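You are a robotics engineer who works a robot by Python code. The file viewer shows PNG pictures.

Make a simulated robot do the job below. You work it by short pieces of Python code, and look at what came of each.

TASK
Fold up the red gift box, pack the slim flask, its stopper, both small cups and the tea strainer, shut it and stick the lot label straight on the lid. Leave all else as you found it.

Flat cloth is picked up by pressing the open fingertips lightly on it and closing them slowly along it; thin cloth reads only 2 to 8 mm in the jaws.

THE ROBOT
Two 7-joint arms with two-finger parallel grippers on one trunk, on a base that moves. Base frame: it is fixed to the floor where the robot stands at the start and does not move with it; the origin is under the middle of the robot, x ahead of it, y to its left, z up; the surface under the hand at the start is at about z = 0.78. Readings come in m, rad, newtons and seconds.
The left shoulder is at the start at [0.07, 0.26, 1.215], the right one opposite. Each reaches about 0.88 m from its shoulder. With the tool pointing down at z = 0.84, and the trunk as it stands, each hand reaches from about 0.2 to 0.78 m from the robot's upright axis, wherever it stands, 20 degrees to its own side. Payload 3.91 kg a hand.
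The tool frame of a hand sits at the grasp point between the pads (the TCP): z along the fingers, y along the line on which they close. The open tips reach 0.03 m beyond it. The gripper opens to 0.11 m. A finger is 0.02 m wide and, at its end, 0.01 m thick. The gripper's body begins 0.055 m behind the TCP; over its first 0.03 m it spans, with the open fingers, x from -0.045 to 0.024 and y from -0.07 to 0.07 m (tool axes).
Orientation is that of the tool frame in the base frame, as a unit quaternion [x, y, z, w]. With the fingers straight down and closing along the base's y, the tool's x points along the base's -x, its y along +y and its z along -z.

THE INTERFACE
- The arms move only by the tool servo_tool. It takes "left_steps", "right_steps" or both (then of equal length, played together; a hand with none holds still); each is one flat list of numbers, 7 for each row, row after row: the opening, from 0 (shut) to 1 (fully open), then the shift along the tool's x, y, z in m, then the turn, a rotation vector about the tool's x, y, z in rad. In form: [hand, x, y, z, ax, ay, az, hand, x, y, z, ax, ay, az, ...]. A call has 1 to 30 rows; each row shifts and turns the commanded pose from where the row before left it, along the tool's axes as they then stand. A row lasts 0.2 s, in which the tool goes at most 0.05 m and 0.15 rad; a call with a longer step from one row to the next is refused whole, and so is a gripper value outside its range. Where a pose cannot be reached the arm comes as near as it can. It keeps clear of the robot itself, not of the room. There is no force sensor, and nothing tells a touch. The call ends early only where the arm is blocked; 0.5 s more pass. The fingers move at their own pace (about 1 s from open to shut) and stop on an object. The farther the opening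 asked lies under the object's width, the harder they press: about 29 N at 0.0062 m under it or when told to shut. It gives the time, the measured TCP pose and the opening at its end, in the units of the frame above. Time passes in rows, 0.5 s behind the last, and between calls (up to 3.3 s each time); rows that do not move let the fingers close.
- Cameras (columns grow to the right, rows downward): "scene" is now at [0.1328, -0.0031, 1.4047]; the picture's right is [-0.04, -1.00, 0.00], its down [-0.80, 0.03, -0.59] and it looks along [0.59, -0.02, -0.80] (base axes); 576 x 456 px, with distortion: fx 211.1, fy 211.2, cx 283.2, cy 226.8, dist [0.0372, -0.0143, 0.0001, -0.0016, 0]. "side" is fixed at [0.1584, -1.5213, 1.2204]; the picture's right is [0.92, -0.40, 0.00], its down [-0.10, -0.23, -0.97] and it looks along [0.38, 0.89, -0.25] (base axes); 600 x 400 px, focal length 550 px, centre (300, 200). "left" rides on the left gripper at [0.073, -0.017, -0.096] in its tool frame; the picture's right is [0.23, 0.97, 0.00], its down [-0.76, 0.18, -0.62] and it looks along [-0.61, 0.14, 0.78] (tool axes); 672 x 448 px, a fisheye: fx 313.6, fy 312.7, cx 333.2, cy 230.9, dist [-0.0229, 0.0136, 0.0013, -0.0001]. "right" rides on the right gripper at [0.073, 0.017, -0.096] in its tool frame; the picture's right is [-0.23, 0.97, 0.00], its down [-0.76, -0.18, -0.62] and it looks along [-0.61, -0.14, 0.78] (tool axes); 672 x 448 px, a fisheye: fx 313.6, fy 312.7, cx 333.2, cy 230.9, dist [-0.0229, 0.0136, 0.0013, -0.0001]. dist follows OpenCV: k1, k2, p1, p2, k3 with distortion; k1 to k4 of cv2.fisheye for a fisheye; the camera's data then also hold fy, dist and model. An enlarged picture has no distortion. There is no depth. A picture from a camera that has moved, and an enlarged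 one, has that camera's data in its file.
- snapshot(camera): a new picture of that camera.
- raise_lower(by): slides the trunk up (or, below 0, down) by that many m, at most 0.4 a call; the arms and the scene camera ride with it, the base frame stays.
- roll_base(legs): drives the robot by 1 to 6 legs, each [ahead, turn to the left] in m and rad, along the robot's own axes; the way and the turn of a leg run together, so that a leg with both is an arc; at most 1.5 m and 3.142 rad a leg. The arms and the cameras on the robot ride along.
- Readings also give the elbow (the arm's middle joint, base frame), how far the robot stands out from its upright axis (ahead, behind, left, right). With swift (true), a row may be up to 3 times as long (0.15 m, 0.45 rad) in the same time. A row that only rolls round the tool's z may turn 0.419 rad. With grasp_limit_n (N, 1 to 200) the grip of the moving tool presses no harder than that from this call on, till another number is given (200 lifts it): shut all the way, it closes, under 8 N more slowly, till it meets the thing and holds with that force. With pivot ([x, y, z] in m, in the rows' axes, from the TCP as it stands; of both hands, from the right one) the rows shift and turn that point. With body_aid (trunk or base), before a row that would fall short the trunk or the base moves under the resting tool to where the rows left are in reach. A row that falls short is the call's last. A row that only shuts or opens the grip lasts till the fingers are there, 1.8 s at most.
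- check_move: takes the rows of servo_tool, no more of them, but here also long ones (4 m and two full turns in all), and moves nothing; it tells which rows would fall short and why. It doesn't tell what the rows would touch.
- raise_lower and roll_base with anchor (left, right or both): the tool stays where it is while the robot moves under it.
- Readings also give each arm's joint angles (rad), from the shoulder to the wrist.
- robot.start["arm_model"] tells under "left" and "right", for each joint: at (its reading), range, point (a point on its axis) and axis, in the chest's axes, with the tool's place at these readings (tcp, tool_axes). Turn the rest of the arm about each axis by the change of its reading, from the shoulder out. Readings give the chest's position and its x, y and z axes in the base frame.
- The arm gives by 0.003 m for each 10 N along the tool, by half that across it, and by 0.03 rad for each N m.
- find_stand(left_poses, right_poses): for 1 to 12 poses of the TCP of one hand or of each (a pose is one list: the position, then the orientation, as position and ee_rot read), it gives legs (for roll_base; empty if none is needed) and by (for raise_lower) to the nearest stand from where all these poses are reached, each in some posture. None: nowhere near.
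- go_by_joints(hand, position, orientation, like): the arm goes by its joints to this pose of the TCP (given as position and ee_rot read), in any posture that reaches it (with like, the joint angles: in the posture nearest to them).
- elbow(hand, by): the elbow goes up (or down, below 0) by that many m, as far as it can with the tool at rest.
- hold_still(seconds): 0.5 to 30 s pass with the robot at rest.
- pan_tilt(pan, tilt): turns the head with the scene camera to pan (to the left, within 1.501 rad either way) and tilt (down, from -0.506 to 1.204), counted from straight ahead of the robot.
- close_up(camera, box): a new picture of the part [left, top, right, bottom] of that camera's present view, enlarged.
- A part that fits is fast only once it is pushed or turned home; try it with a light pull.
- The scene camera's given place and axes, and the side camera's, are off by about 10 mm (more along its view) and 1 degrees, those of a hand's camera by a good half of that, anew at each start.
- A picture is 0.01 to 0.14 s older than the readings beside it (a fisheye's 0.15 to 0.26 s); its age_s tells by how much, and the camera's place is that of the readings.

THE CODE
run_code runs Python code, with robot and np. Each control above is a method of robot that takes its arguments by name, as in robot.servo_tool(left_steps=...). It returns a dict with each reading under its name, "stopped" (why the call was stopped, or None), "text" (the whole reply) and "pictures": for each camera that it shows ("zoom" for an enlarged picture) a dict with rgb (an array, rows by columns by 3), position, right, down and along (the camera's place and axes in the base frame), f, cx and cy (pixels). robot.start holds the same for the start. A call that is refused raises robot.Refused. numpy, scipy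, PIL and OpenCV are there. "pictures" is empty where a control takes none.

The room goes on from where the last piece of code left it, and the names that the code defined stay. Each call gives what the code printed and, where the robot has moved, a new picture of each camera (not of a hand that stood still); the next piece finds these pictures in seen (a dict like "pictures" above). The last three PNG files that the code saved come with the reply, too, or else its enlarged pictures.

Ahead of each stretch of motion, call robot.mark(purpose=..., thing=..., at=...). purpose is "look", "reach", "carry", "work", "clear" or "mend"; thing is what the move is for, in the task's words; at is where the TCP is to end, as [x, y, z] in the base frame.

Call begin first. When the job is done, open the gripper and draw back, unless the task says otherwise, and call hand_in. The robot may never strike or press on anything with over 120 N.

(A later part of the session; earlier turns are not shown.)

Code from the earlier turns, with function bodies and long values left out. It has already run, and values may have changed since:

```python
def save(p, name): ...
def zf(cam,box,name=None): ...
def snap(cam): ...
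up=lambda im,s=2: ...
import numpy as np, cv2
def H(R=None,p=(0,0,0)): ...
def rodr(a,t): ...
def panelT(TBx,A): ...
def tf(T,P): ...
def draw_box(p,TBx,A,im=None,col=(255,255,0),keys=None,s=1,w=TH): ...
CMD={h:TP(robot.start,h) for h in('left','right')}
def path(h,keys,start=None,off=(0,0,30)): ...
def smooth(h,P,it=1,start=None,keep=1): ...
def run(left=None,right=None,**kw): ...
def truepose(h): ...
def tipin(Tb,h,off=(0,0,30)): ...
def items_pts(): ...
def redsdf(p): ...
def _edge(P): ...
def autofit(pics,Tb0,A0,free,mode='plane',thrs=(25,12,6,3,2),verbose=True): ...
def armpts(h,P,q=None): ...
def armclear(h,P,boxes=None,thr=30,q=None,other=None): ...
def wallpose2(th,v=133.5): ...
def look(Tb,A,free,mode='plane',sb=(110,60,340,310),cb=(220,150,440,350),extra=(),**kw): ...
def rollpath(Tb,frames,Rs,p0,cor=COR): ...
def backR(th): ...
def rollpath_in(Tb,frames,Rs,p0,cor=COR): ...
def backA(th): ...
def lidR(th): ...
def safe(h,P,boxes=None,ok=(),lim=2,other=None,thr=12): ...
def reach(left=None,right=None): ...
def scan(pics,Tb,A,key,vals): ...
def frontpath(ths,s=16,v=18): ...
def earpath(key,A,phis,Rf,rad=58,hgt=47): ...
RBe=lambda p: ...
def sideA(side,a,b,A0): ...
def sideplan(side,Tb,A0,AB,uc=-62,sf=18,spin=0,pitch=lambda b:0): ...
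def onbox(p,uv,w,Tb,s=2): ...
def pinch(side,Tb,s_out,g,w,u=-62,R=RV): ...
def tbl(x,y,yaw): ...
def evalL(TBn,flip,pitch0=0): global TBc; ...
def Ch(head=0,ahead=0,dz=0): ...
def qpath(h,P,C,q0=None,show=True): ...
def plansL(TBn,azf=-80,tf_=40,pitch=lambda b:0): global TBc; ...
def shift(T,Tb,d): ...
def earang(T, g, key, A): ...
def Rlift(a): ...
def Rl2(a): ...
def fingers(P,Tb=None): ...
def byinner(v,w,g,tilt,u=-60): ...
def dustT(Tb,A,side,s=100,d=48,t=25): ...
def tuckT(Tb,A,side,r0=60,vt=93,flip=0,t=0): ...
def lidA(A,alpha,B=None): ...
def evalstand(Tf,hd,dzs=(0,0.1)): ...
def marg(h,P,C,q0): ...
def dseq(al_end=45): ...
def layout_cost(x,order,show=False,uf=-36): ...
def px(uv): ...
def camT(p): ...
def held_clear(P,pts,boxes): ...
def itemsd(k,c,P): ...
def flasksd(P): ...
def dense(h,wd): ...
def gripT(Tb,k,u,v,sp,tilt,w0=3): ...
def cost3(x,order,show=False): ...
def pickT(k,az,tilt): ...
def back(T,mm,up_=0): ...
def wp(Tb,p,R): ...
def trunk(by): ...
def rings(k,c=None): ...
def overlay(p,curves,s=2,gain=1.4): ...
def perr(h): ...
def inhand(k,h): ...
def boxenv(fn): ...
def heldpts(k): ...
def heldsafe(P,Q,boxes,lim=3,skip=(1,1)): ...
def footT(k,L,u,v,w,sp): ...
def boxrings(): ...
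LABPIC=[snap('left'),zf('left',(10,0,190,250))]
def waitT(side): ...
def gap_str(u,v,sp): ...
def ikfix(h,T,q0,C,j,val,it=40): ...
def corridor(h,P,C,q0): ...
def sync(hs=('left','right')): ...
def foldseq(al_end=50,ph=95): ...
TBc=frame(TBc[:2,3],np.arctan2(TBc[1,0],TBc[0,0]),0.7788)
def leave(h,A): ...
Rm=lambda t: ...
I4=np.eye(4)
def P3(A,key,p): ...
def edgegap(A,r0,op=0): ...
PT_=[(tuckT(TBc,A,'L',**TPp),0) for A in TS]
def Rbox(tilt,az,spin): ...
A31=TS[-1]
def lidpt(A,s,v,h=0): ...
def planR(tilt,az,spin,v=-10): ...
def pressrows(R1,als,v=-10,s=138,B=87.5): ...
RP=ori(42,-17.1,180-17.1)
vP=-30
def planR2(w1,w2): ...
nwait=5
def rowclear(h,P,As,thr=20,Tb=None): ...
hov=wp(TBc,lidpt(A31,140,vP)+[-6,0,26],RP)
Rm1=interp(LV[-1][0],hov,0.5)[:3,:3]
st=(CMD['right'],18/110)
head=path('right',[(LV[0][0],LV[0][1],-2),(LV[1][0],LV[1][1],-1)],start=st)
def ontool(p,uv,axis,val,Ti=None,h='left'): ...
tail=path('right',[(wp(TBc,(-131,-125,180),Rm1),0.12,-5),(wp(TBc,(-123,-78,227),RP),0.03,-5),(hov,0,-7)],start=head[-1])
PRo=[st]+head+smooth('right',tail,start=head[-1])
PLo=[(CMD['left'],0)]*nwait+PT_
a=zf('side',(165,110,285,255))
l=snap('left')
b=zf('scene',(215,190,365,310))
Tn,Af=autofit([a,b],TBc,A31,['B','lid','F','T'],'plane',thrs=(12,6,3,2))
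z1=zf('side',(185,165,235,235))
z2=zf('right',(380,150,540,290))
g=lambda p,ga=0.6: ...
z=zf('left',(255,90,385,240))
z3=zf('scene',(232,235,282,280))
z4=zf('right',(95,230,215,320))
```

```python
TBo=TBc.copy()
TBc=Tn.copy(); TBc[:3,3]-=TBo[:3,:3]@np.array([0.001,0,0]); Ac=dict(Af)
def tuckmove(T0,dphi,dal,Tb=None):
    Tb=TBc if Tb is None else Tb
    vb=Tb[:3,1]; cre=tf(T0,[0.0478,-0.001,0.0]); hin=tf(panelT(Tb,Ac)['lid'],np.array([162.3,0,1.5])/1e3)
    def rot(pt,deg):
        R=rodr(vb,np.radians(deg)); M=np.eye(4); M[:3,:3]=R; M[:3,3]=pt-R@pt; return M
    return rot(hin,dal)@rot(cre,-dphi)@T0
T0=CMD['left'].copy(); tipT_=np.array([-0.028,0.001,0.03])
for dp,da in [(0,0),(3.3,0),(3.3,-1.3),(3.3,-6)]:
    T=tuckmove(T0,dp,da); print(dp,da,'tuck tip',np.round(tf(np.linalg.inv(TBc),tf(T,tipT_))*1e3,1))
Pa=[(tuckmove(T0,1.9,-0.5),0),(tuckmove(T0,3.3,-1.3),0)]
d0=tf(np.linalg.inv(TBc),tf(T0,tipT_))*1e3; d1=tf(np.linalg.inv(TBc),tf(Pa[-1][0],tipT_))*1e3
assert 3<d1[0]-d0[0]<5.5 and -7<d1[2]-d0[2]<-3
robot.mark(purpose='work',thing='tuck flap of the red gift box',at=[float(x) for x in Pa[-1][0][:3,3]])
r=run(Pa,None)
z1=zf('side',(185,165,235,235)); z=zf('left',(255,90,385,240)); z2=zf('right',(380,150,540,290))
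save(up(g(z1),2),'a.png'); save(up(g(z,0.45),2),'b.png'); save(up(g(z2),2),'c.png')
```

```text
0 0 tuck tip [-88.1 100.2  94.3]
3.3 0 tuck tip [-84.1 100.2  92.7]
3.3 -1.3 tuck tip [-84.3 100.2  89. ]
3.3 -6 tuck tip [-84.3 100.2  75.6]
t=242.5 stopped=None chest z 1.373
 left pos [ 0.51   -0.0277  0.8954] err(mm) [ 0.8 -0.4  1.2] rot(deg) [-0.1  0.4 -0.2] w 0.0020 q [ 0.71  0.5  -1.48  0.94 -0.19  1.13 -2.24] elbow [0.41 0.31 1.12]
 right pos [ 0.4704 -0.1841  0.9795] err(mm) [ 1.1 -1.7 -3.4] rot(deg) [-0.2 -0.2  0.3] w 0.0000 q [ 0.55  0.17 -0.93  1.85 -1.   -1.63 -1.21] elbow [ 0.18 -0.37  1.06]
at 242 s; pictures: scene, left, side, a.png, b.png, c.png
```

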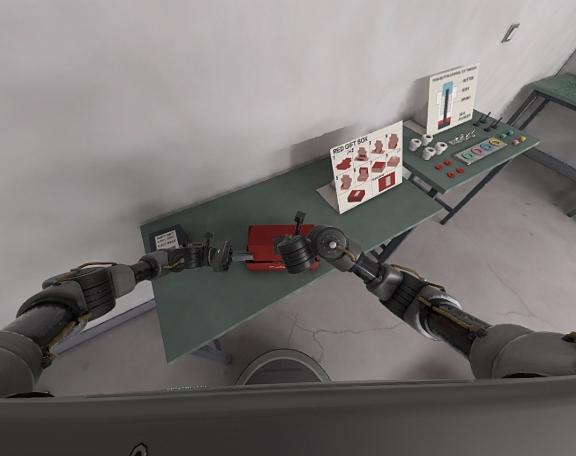

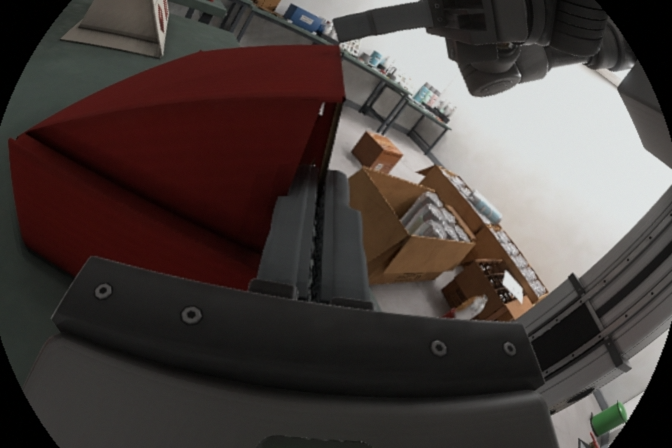

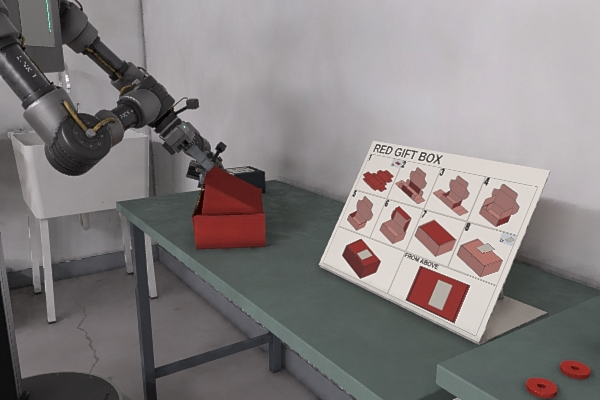

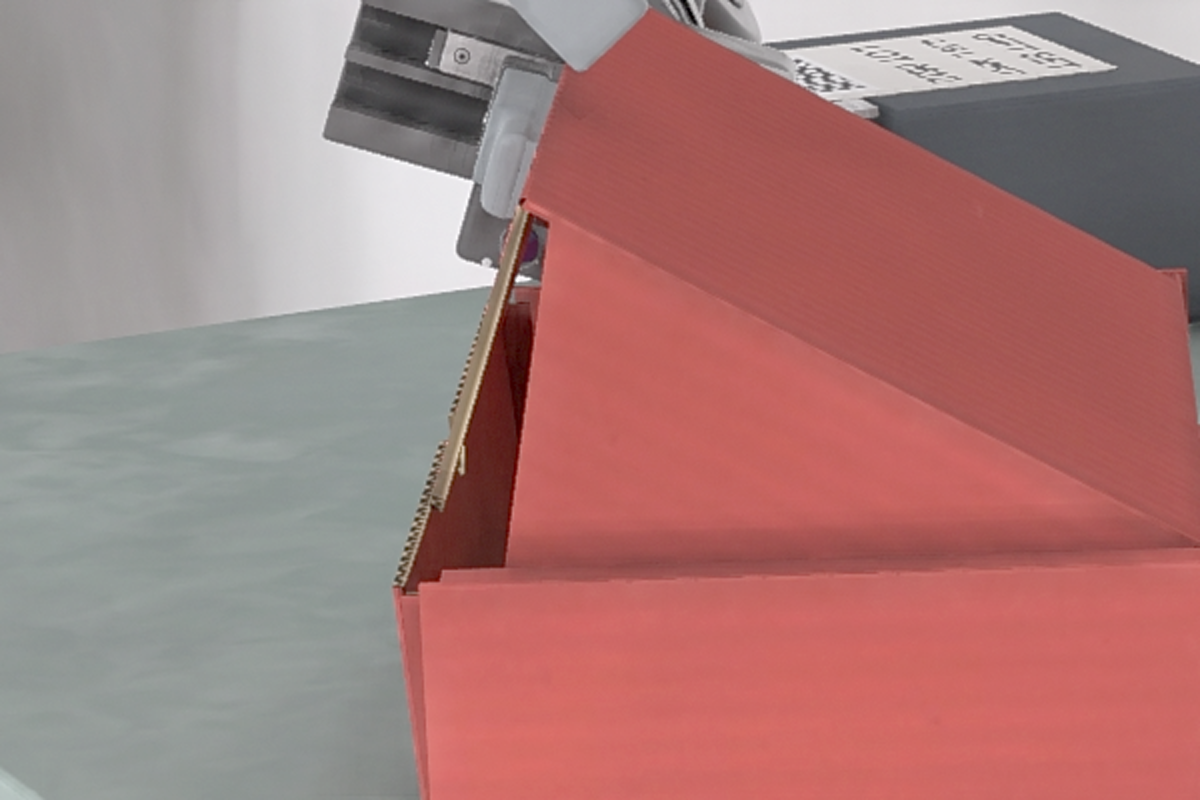

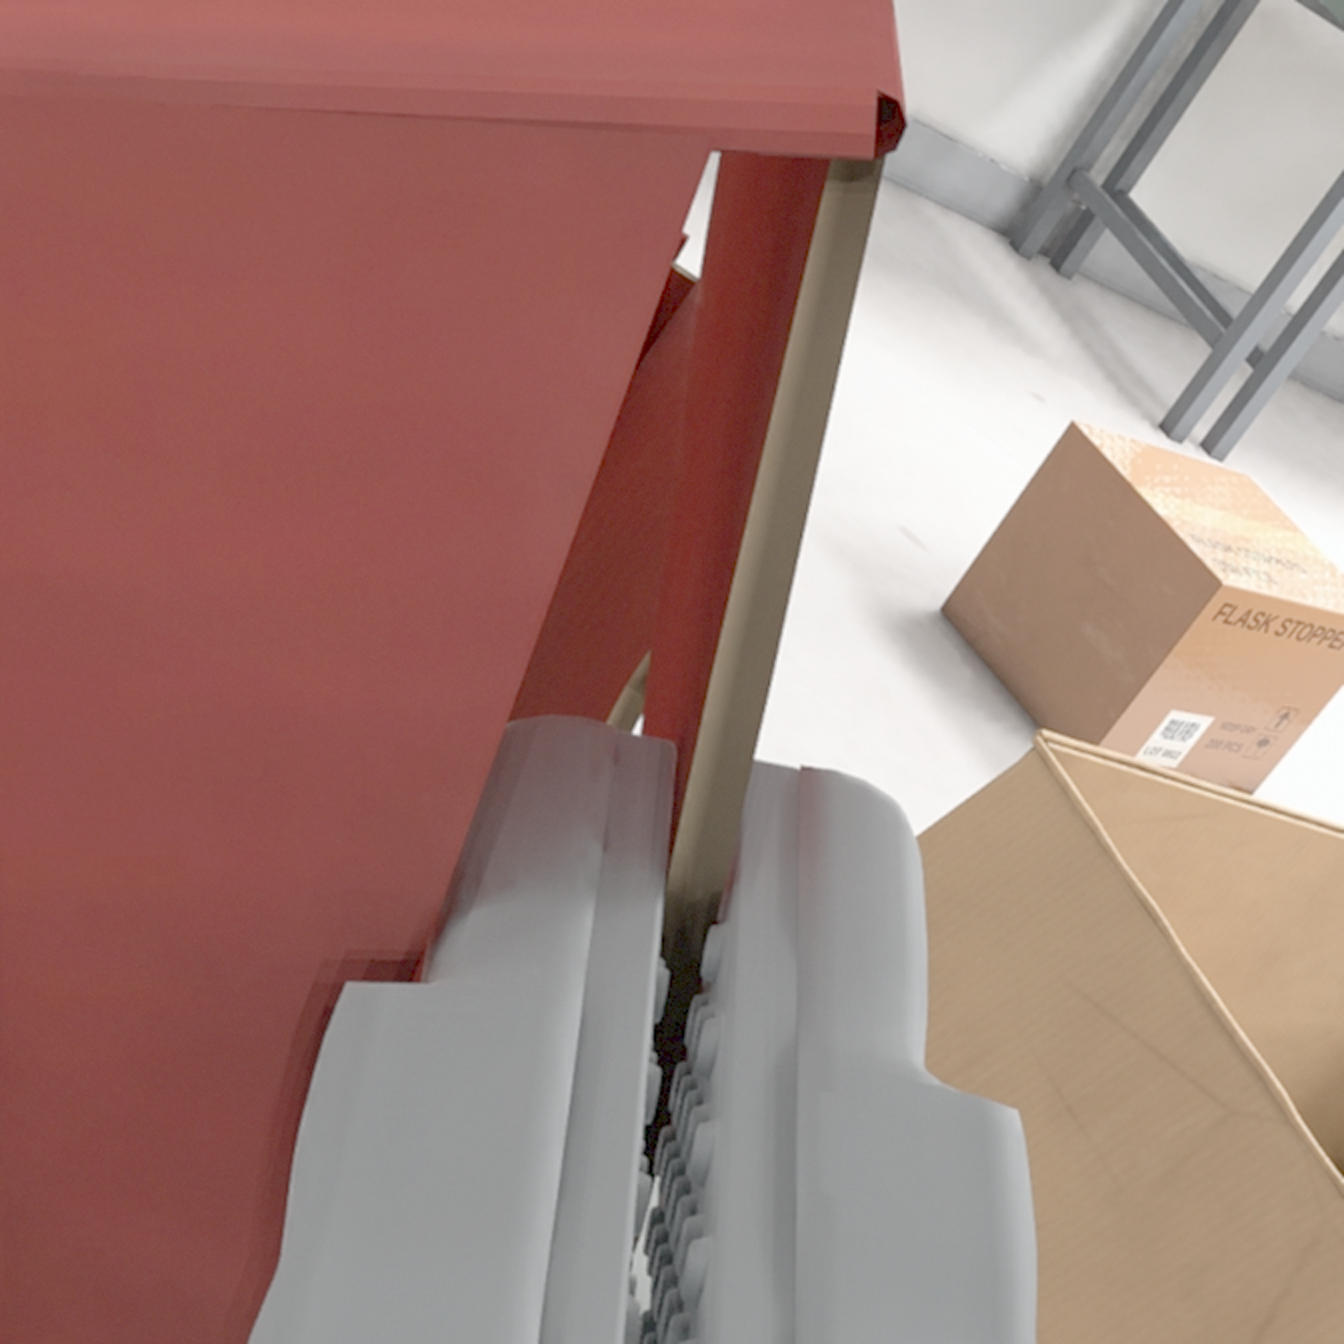

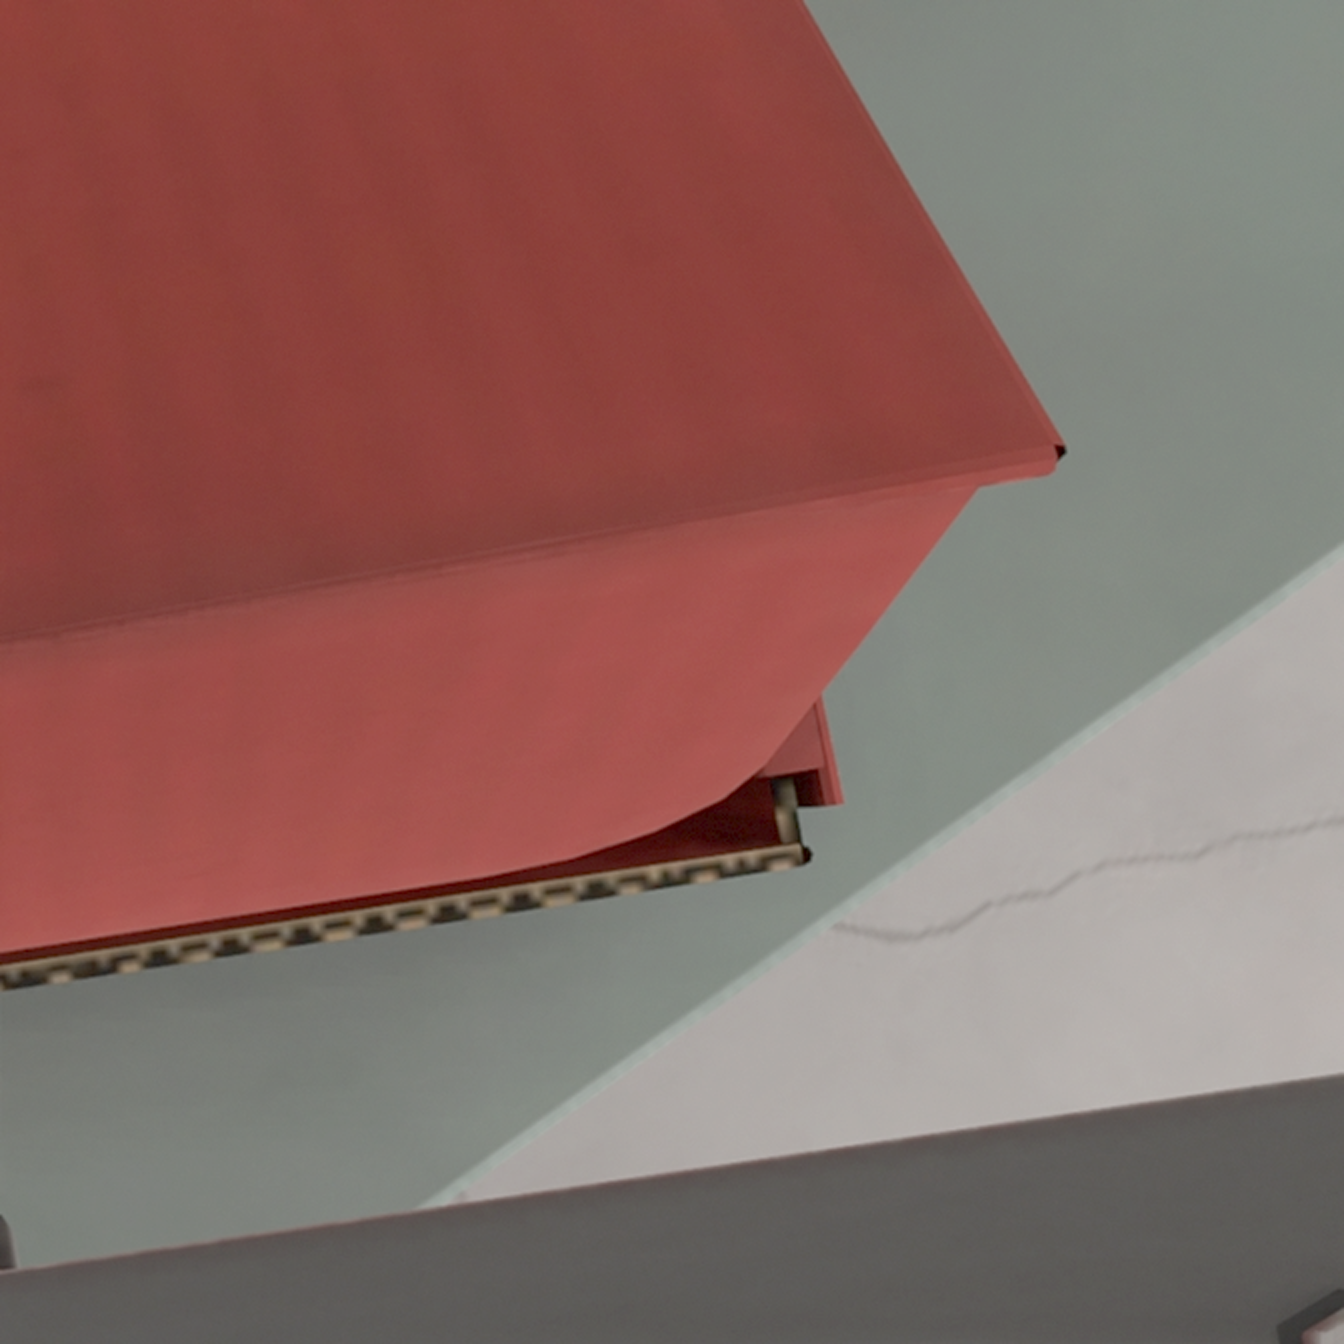

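```python
sync(('right',))
TiB=np.linalg.inv(TBc)
Tl=truepose('left'); cre=tf(TiB,tf(Tl,[0.0478,-0.001,0.02]))*1e3; hin=P3(Ac,'lid',(162.3,0,1.5))
alc=np.degrees(np.arctan2(cre[2]-hin[2],hin[0]-cre[0])); print('crease',np.round(cre,1),'hinge',np.round(hin,1),'len',np.hypot(*(cre-hin)[[0,2]]).round(1),'alpha',round(alc,1),'tips',np.round(tipin(TBc,'left'),1))
T1=CMD['left'].copy(); dA=-5.2
Pb=[(tuckmove(T1,0,dA*f),0) for f in (0.3,0.62,0.88,1)]
al1=alc+dA; A8=dict(lidA(Ac,al1,91.5),T=102)
RPb=np.linalg.inv(TBo[:3,:3])@RP; RP=TBc[:3,:3]@RPb; Rb=TBc[:3,:3]
def pressrows(als,v=vP,s=140,B=91.5):
    fr=[panelT(I4,dict(lidA(Ac,a,B)))['lid'] for a in als]
    return [(T,0) for T,c in rollpath(TBc,fr,[RPb]*len(als),(162.3+s,v))]
Tc=pressrows([al1])[0][0]
Pr=path('right',[(shift(Tc,TBc,(0.5,0,5)),0,-3),(Tc,0,-1)])
print('right tips',np.round(tipin(TBc,'right'),1),'->',np.round(tf(TiB,tf(Tc,[0,0,.03]))*1e3,1))
rowclear('left',Pb[-1:],[A8],6); rowclear('right',Pr,[dict(lidA(Ac,alc+dA*f,91.5),T=102) for f in (0.3,0.62,0.88,1)],12)
reach(Pb,Pr)
```

```text
right resync [-0.6 -1.1 -4.1] 0.29
crease [-59.3 112.1 161.4] hinge [79.1  0.  82.5] len 159.3 alpha 29.7 tips [-74.6 101.6 116.2]
right tips [-45.4 -30.3 177.8] -> [-43.8 -30.  150.2]
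0 [-77. 100. 101.] 0 102 left gaps: {'f-/FL': (5.0, 0), 'f-/DL': (1.5, 0), 'f+/T': (-0.4, 0), 'f-/T': (-2.9, 0), 'f-/SL': (3.6, 0), 'f-/ML': (3.5, 0), 'f-/IL': (3.8, 0)}
0 [-45. -30. 170.] 0.0 102 right gaps: {'f+/lid': (8.1, 0), 'f-/lid': (8.0, 0), 'f+/T': (9.3, 0), 'f-/T': (9.2, 0)}
1 [-44. -30. 163.] 0.0 102 right gaps: {'f+/lid': (6.1, 0), 'f-/lid': (6.0, 0), 'f+/T': (9.1, 0), 'f-/T': (9.0, 0)}
2 [-43. -30. 155.] 0.0 102 right gaps: {'f+/lid': (3.1, 0), 'f-/lid': (3.1, 0), 'f+/T': (8.1, 0), 'f-/T': (8.1, 0)}
3 [-44. -30. 150.] 0.0 102 right gaps: {'f+/lid': (-0.1, 0), 'f-/lid': (-0.1, 0), 'f+/T': (5.9, 0), 'f-/T': (5.9, 0)}
4 rows: every row is in reach
at 242 s; pictures: scene, side
```

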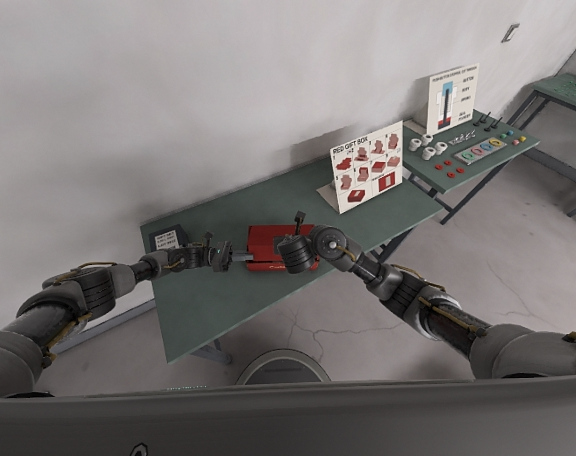

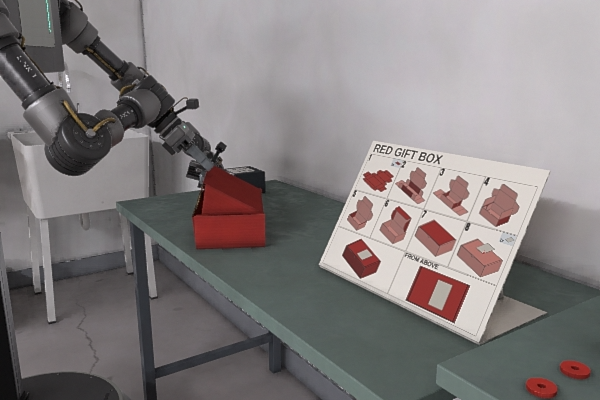

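```python
dA=-5.5; Pb=[(tuckmove(T1,0,dA*f),0) for f in (0.3,0.62,0.88,1)]; al1=alc+dA; A8=dict(lidA(Ac,al1,91.5),T=102)
Tc=pressrows([al1])[0][0]; Pr=path('right',[(shift(Tc,TBc,(0.5,0,5)),0,-3),(Tc,0,-1)])
robot.mark(purpose='work',thing='tuck flap of the red gift box',at=[float(x) for x in Pb[-1][0][:3,3]])
r=run(Pb,Pr)
print(np.round(tipin(TBc,'left'),1),np.round(tipin(TBc,'right'),1),np.round(perr('right')*1e3,1))
z1=zf('side',(185,160,240,235)); z=zf('left',(255,20,405,240)); z3=zf('scene',(232,235,282,280))
save(up(g(z1),2),'a.png'); save(up(g(z,0.45),2),'b.png'); save(up(g(z3),2),'c.png')
```

```text
t=243.6 stopped=None chest z 1.373
 left pos [ 0.5065 -0.0266  0.8801] err(mm) [-0.4 -0.1  0.9] rot(deg) [ 0.2  0.6 -0. ] w 0.0020 q [ 0.7   0.47 -1.51  0.86 -0.13  1.18 -2.32] elbow [0.4  0.3  1.11]
 right pos [ 0.4714 -0.1846  0.9517] err(mm) [ 1.2 -1.3  1. ] rot(deg) [-0.1  0.3  0.4] w 0.0000 q [ 0.65  0.21 -1.12  1.78 -0.96 -1.56 -1.05] elbow [ 0.2  -0.39  1.08]
[-78.2 101.2 102.7] [-43.5 -30.7 150.9] [ 0.4 -1.   1.3]
at 244 s; pictures: scene, right, left, side, a.png, b.png, c.png
```

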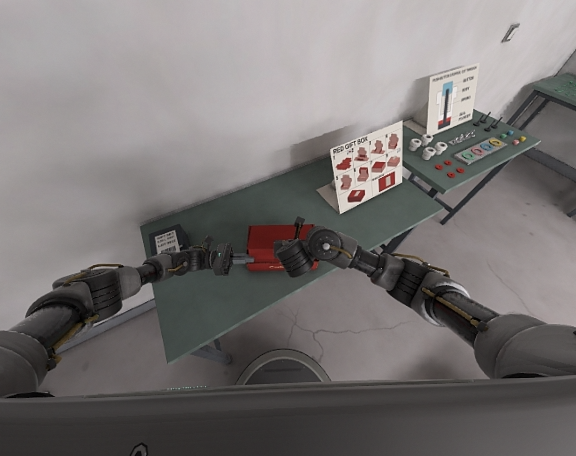

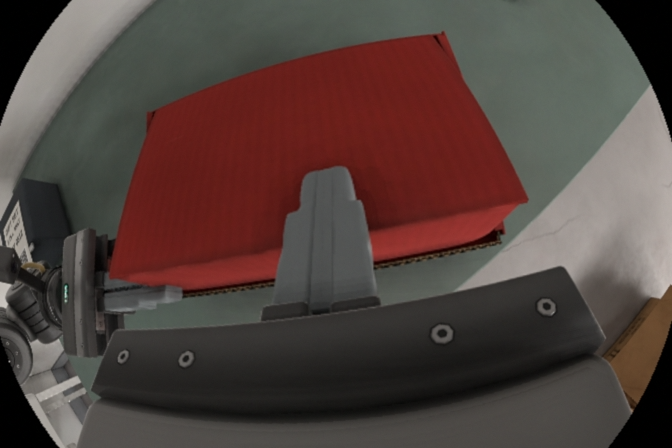

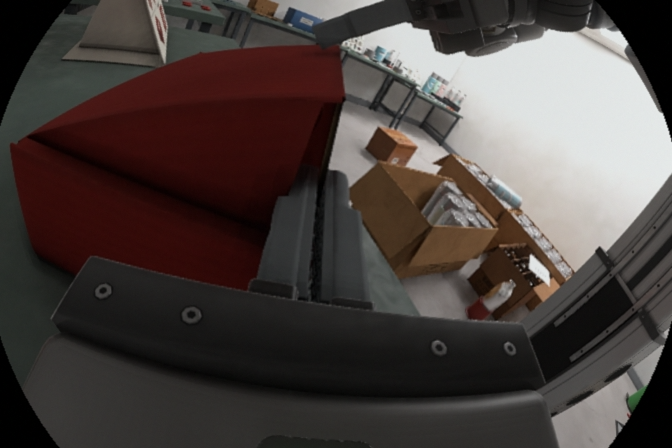

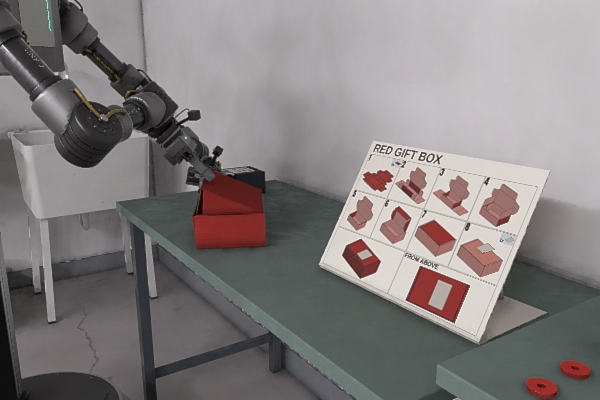

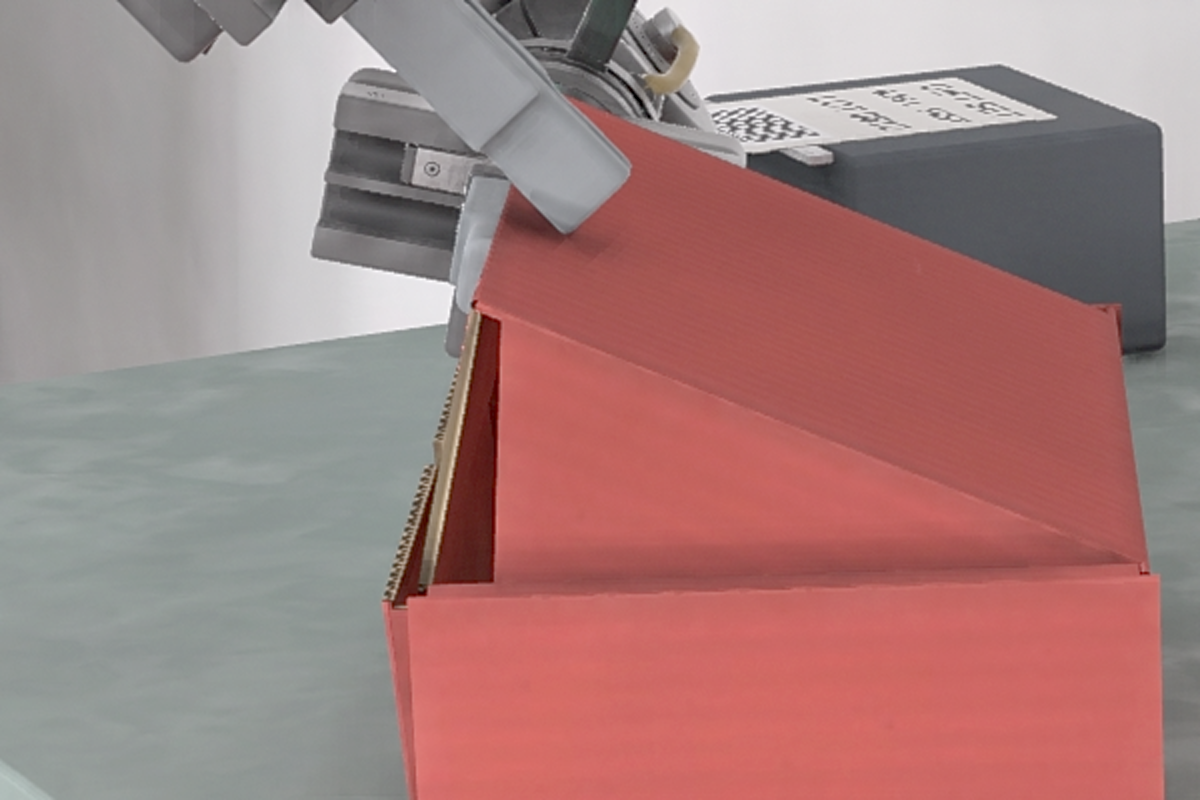

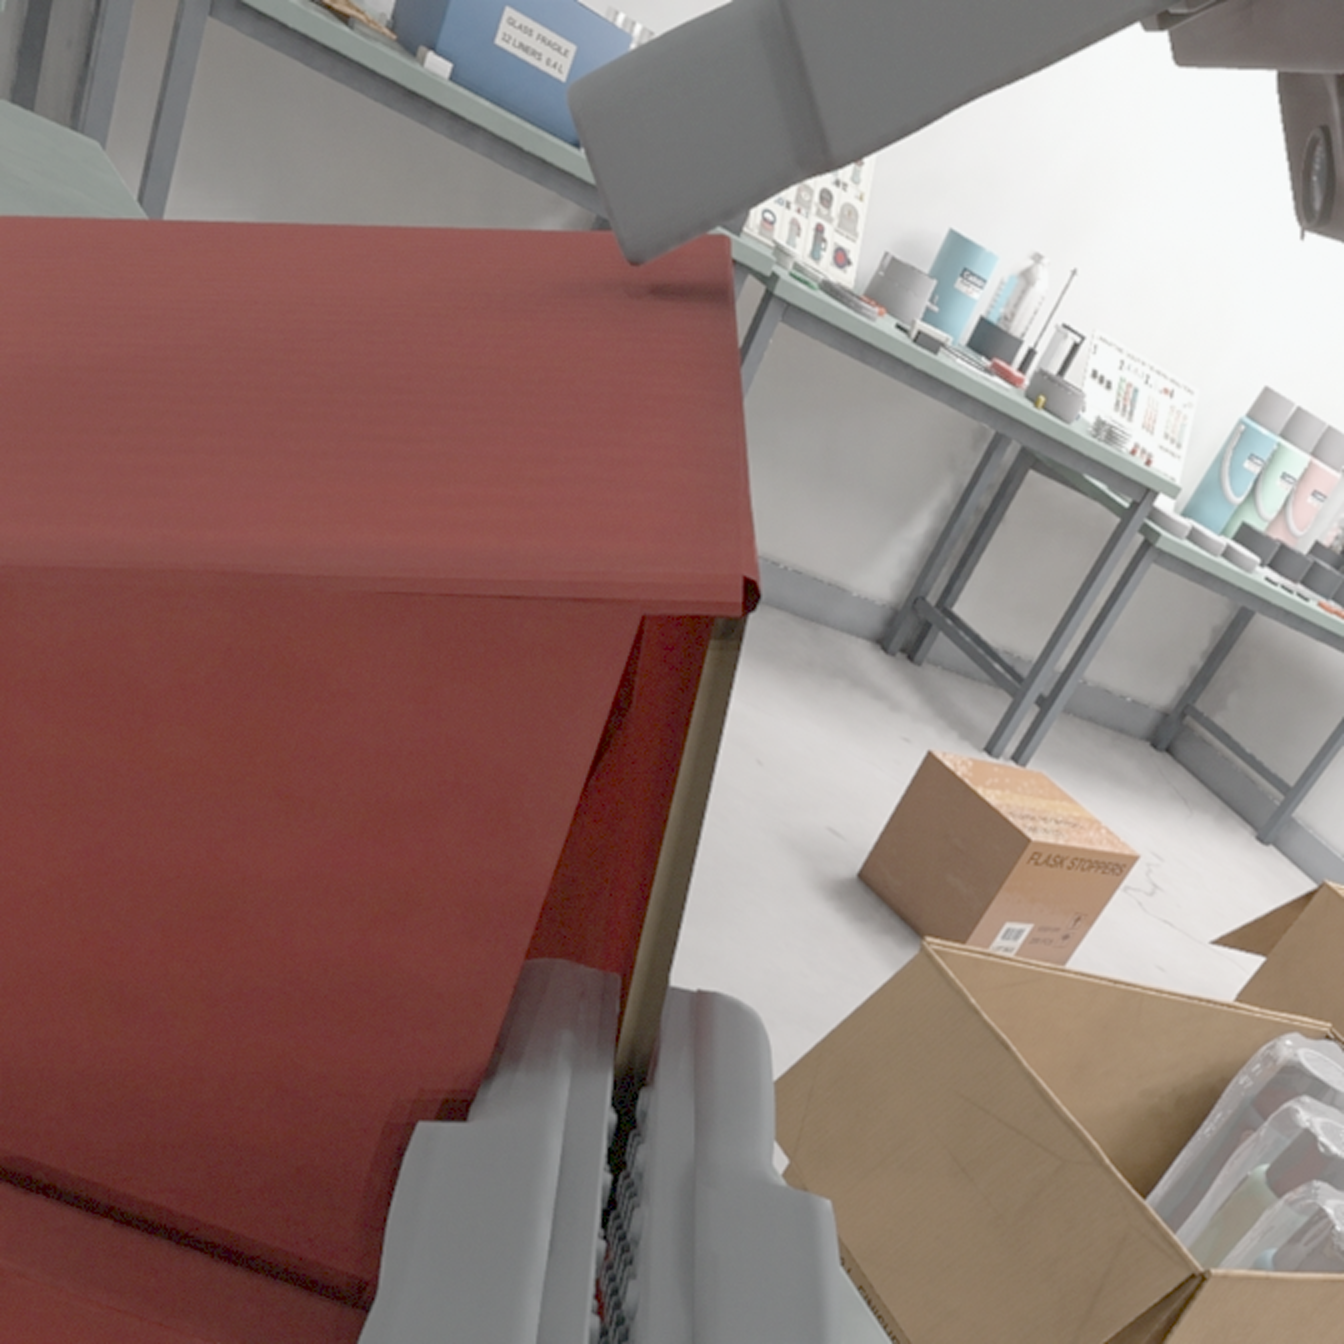

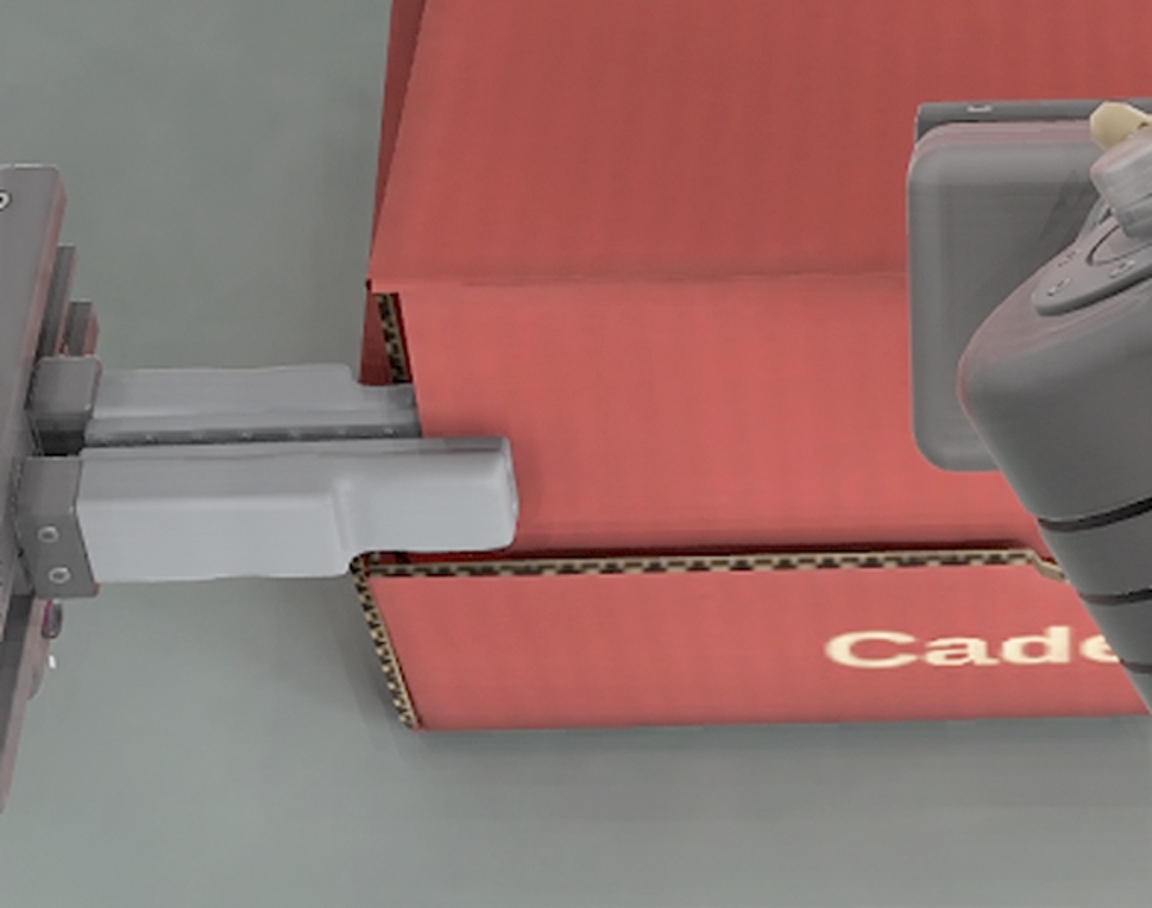

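```python
print(type(LABPIC),len(LABPIC), [ (p['rgb'].shape,np.round(p['position'],3)) for p in (LABPIC.values() if isinstance(LABPIC,dict) else LABPIC)])
LP=list(LABPIC.values()) if isinstance(LABPIC,dict) else list(LABPIC)
for i,p in enumerate(LP[:2]): save(up(g(p,0.7),2),'l%d.png'%i)
z5=zf('scene',(138,215,198,270)); save(up(g(z5,0.7),2),'l2.png')
```

```text
<class 'list'> 3 [((448, 672, 3), array([0.643, 0.129, 0.983])), ((672, 672, 3), array([0.643, 0.129, 0.983])), ((448, 672, 3), array([0.646, 0.128, 0.949]))]
at 244 s; pictures: l0.png, l1.png, l2.png
```

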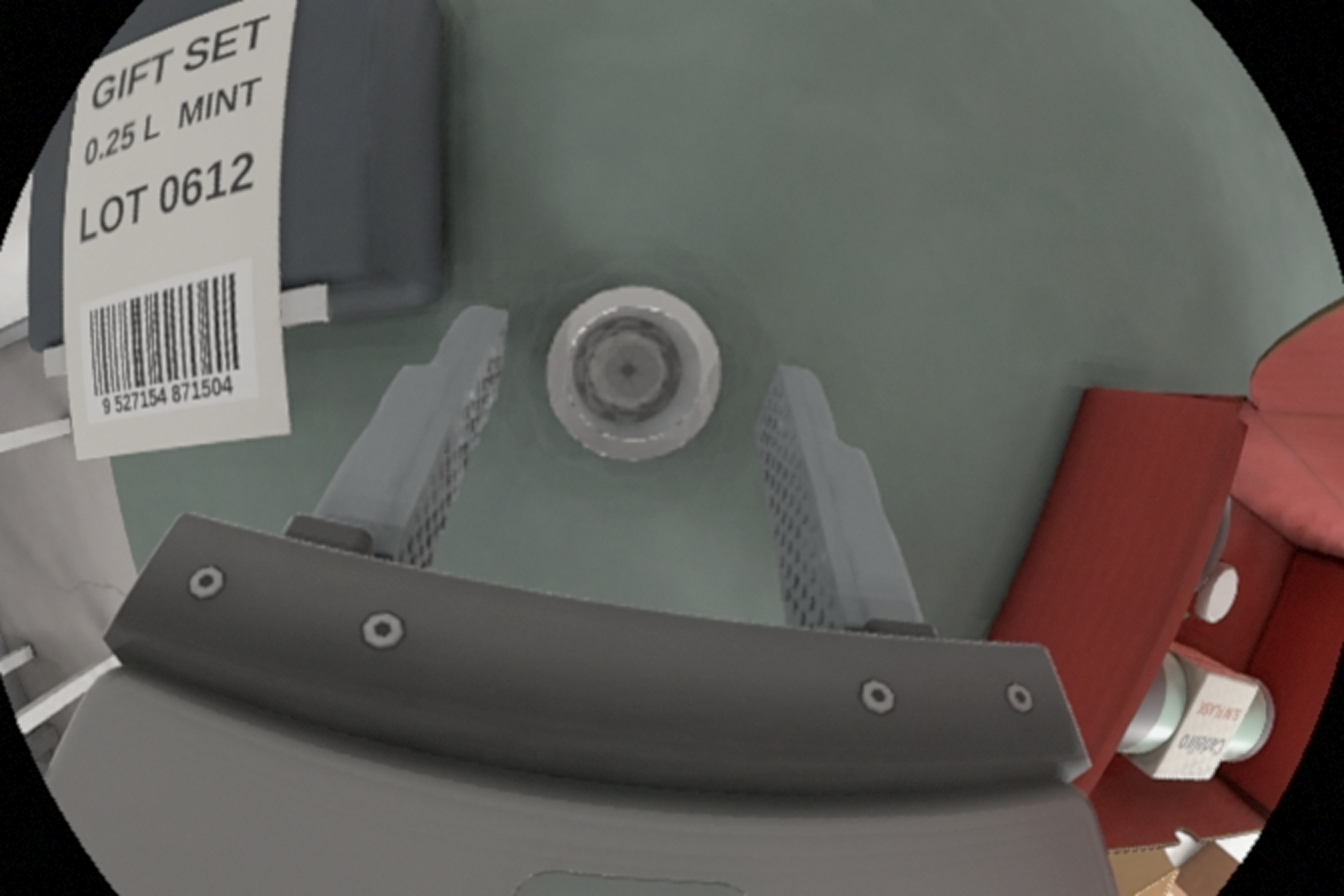

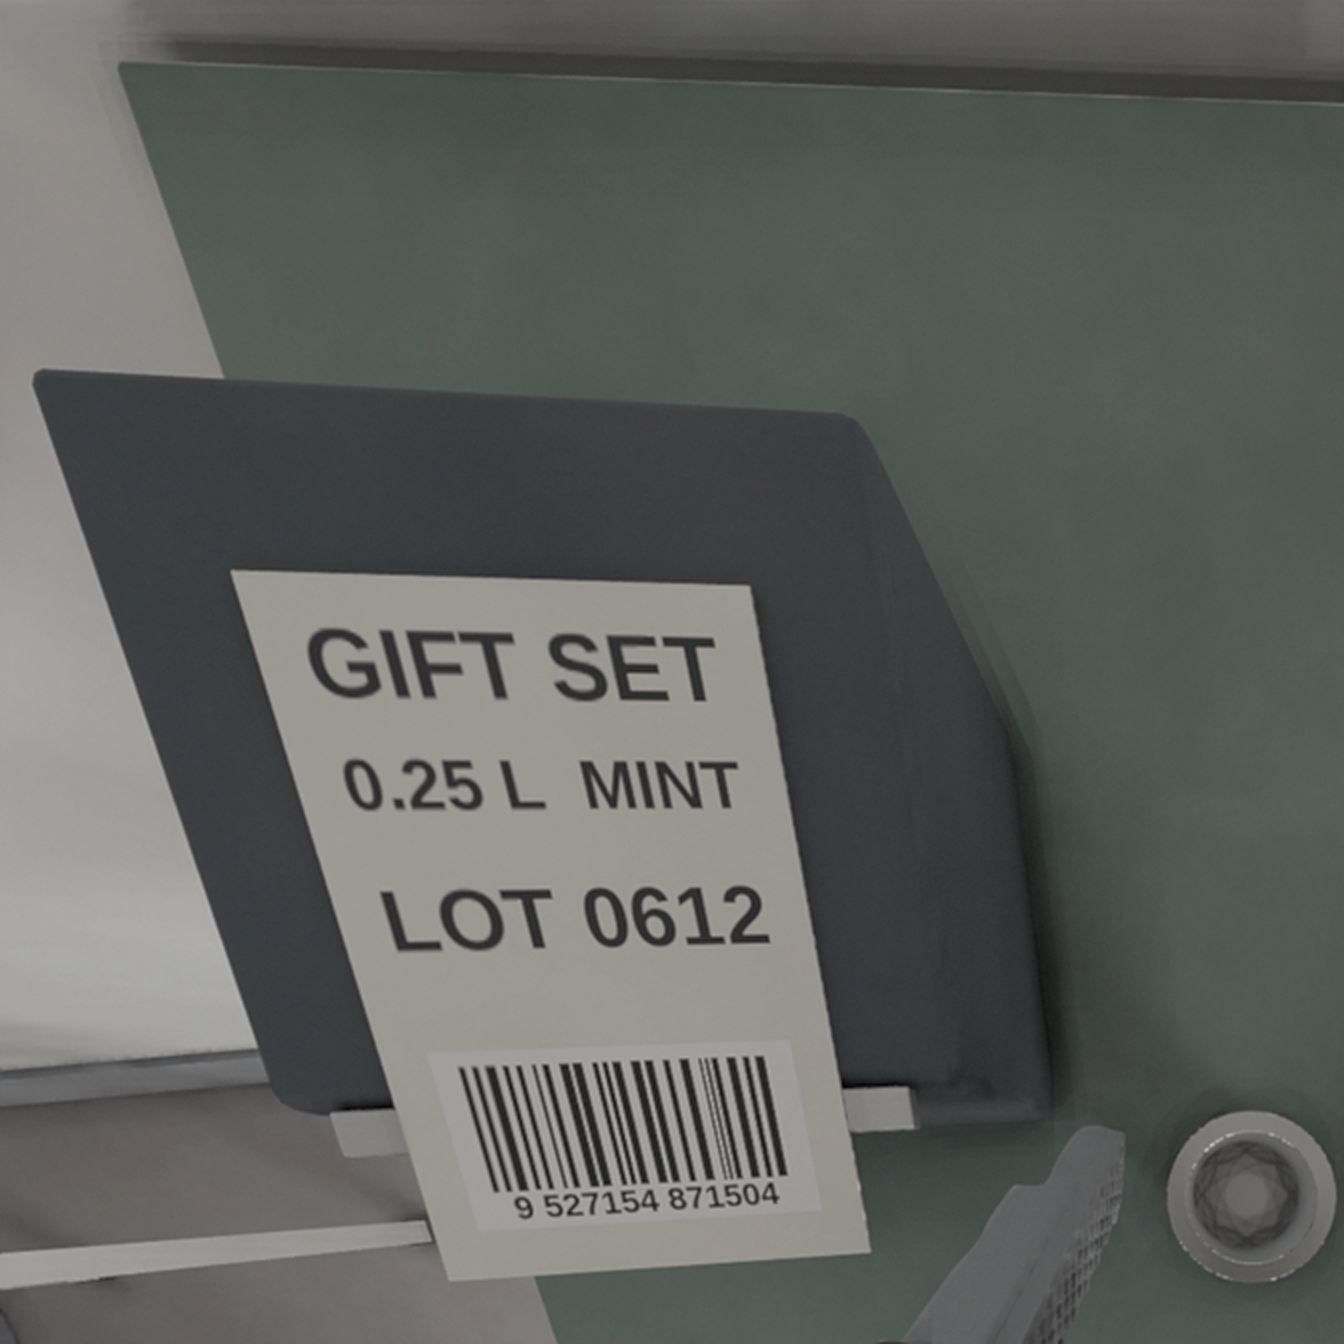

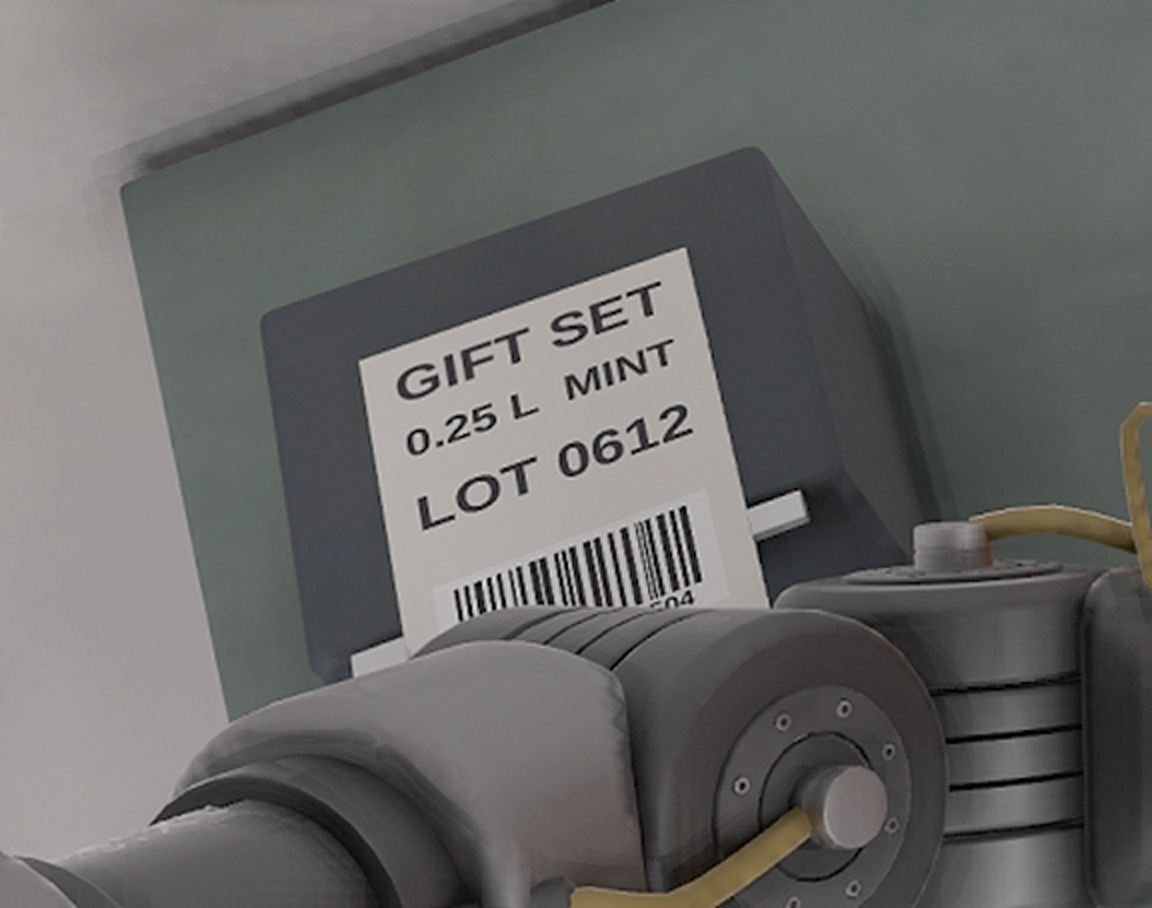

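```python
T2_=tuckmove(CMD['left'],0,-0.6)
T3=T2_@H(None,(0,0.0026,0))
T4=T3@H(None,(0,0.0002,-0.014)); T5=T3@H(None,(0,0.0005,-0.038))
PLr=[(T2_,0),(T3,5.5/110),(T3,5.5/110),(T4,5.5/110),(T5,5.5/110)]
PRr=pressrows([al1,al1-2.2,al1-2.5,al1-2.5,al1-2.5,al1-2.6])[1:]
print(np.round(tf(TiB,tf(T3,[0,0,.03]))*1e3,1),np.round(tf(TiB,tf(T5,[0,0,.03]))*1e3,1),np.round(tf(TiB,tf(PRr[-1][0],[0,0,.03]))*1e3,1))
robot.mark(purpose='clear',thing='tuck flap of the red gift box',at=[float(x) for x in T5[:3,3]])
r=run(PLr,PRr)
print(np.round(tipin(TBc,'left'),1),np.round(tipin(TBc,'right'),1),np.round(perr('right')*1e3,1))
z1=zf('side',(185,160,240,235)); a=zf('side',(165,130,285,260)); b=zf('scene',(215,190,365,310))
Tn,Af=autofit([a,b],TBc,dict(A8,T=100),['B','lid','F','T'],'plane',thrs=(12,6,3,2))
print(np.round(tf(TiB,Tn[:3,3])*1e3,1))
save(up(g(z1),2),'a.png'); save(draw_box(a,Tn,Af,s=2),'b.png'); save(draw_box(b,Tn,Af,s=2),'c.png')
```

```text
[-80.1 100.4  99.4] [-81.2 138.4  99.4] [-46.8 -30.  143.6]
t=245.0 stopped=None chest z 1.373
 left pos [0.5157 0.0097 0.8782] err(mm) [ 0.7 -1.   0.1] rot(deg) [ 0.4 -0.1  0. ] w 0.0058 q [ 0.7   0.52 -1.53  0.85 -0.11  1.24 -2.33] elbow [0.4  0.32 1.11]
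 right pos [ 0.4698 -0.1839  0.9483] err(mm) [ 2.  -1.4  3.6] rot(deg) [-0.2  0.   0.4] w 0.0000 q [ 0.66  0.22 -1.16  1.78 -0.95 -1.55 -1.02] elbow [ 0.2  -0.39  1.08]
[-80.9 137.6  99. ] [-45.3 -30.7 147.9] [ 1.2 -1.1  4.4]
n 341 rms 0.78 table frame [167.6  -3.3 778.8] ypr [-28.09   0.     0.  ] {'B': 91.5, 'lid': 66.2, 'F': 86.1, 'FR': 90.0, 'BR': 90.0, 'SR': 90.0, 'MR': 90.0, 'IR': 90.0, 'FL': 90.0, 'BL': 90.0, 'SL': 90.0, 'ML': 90.0, 'IL': 90.0, 'DL': 89.0, 'DR': 89.0, 'T': 104.0}
[1.1 1.3 0. ]
at 245 s; pictures: scene, right, left, side, a.png, b.png, c.png
```

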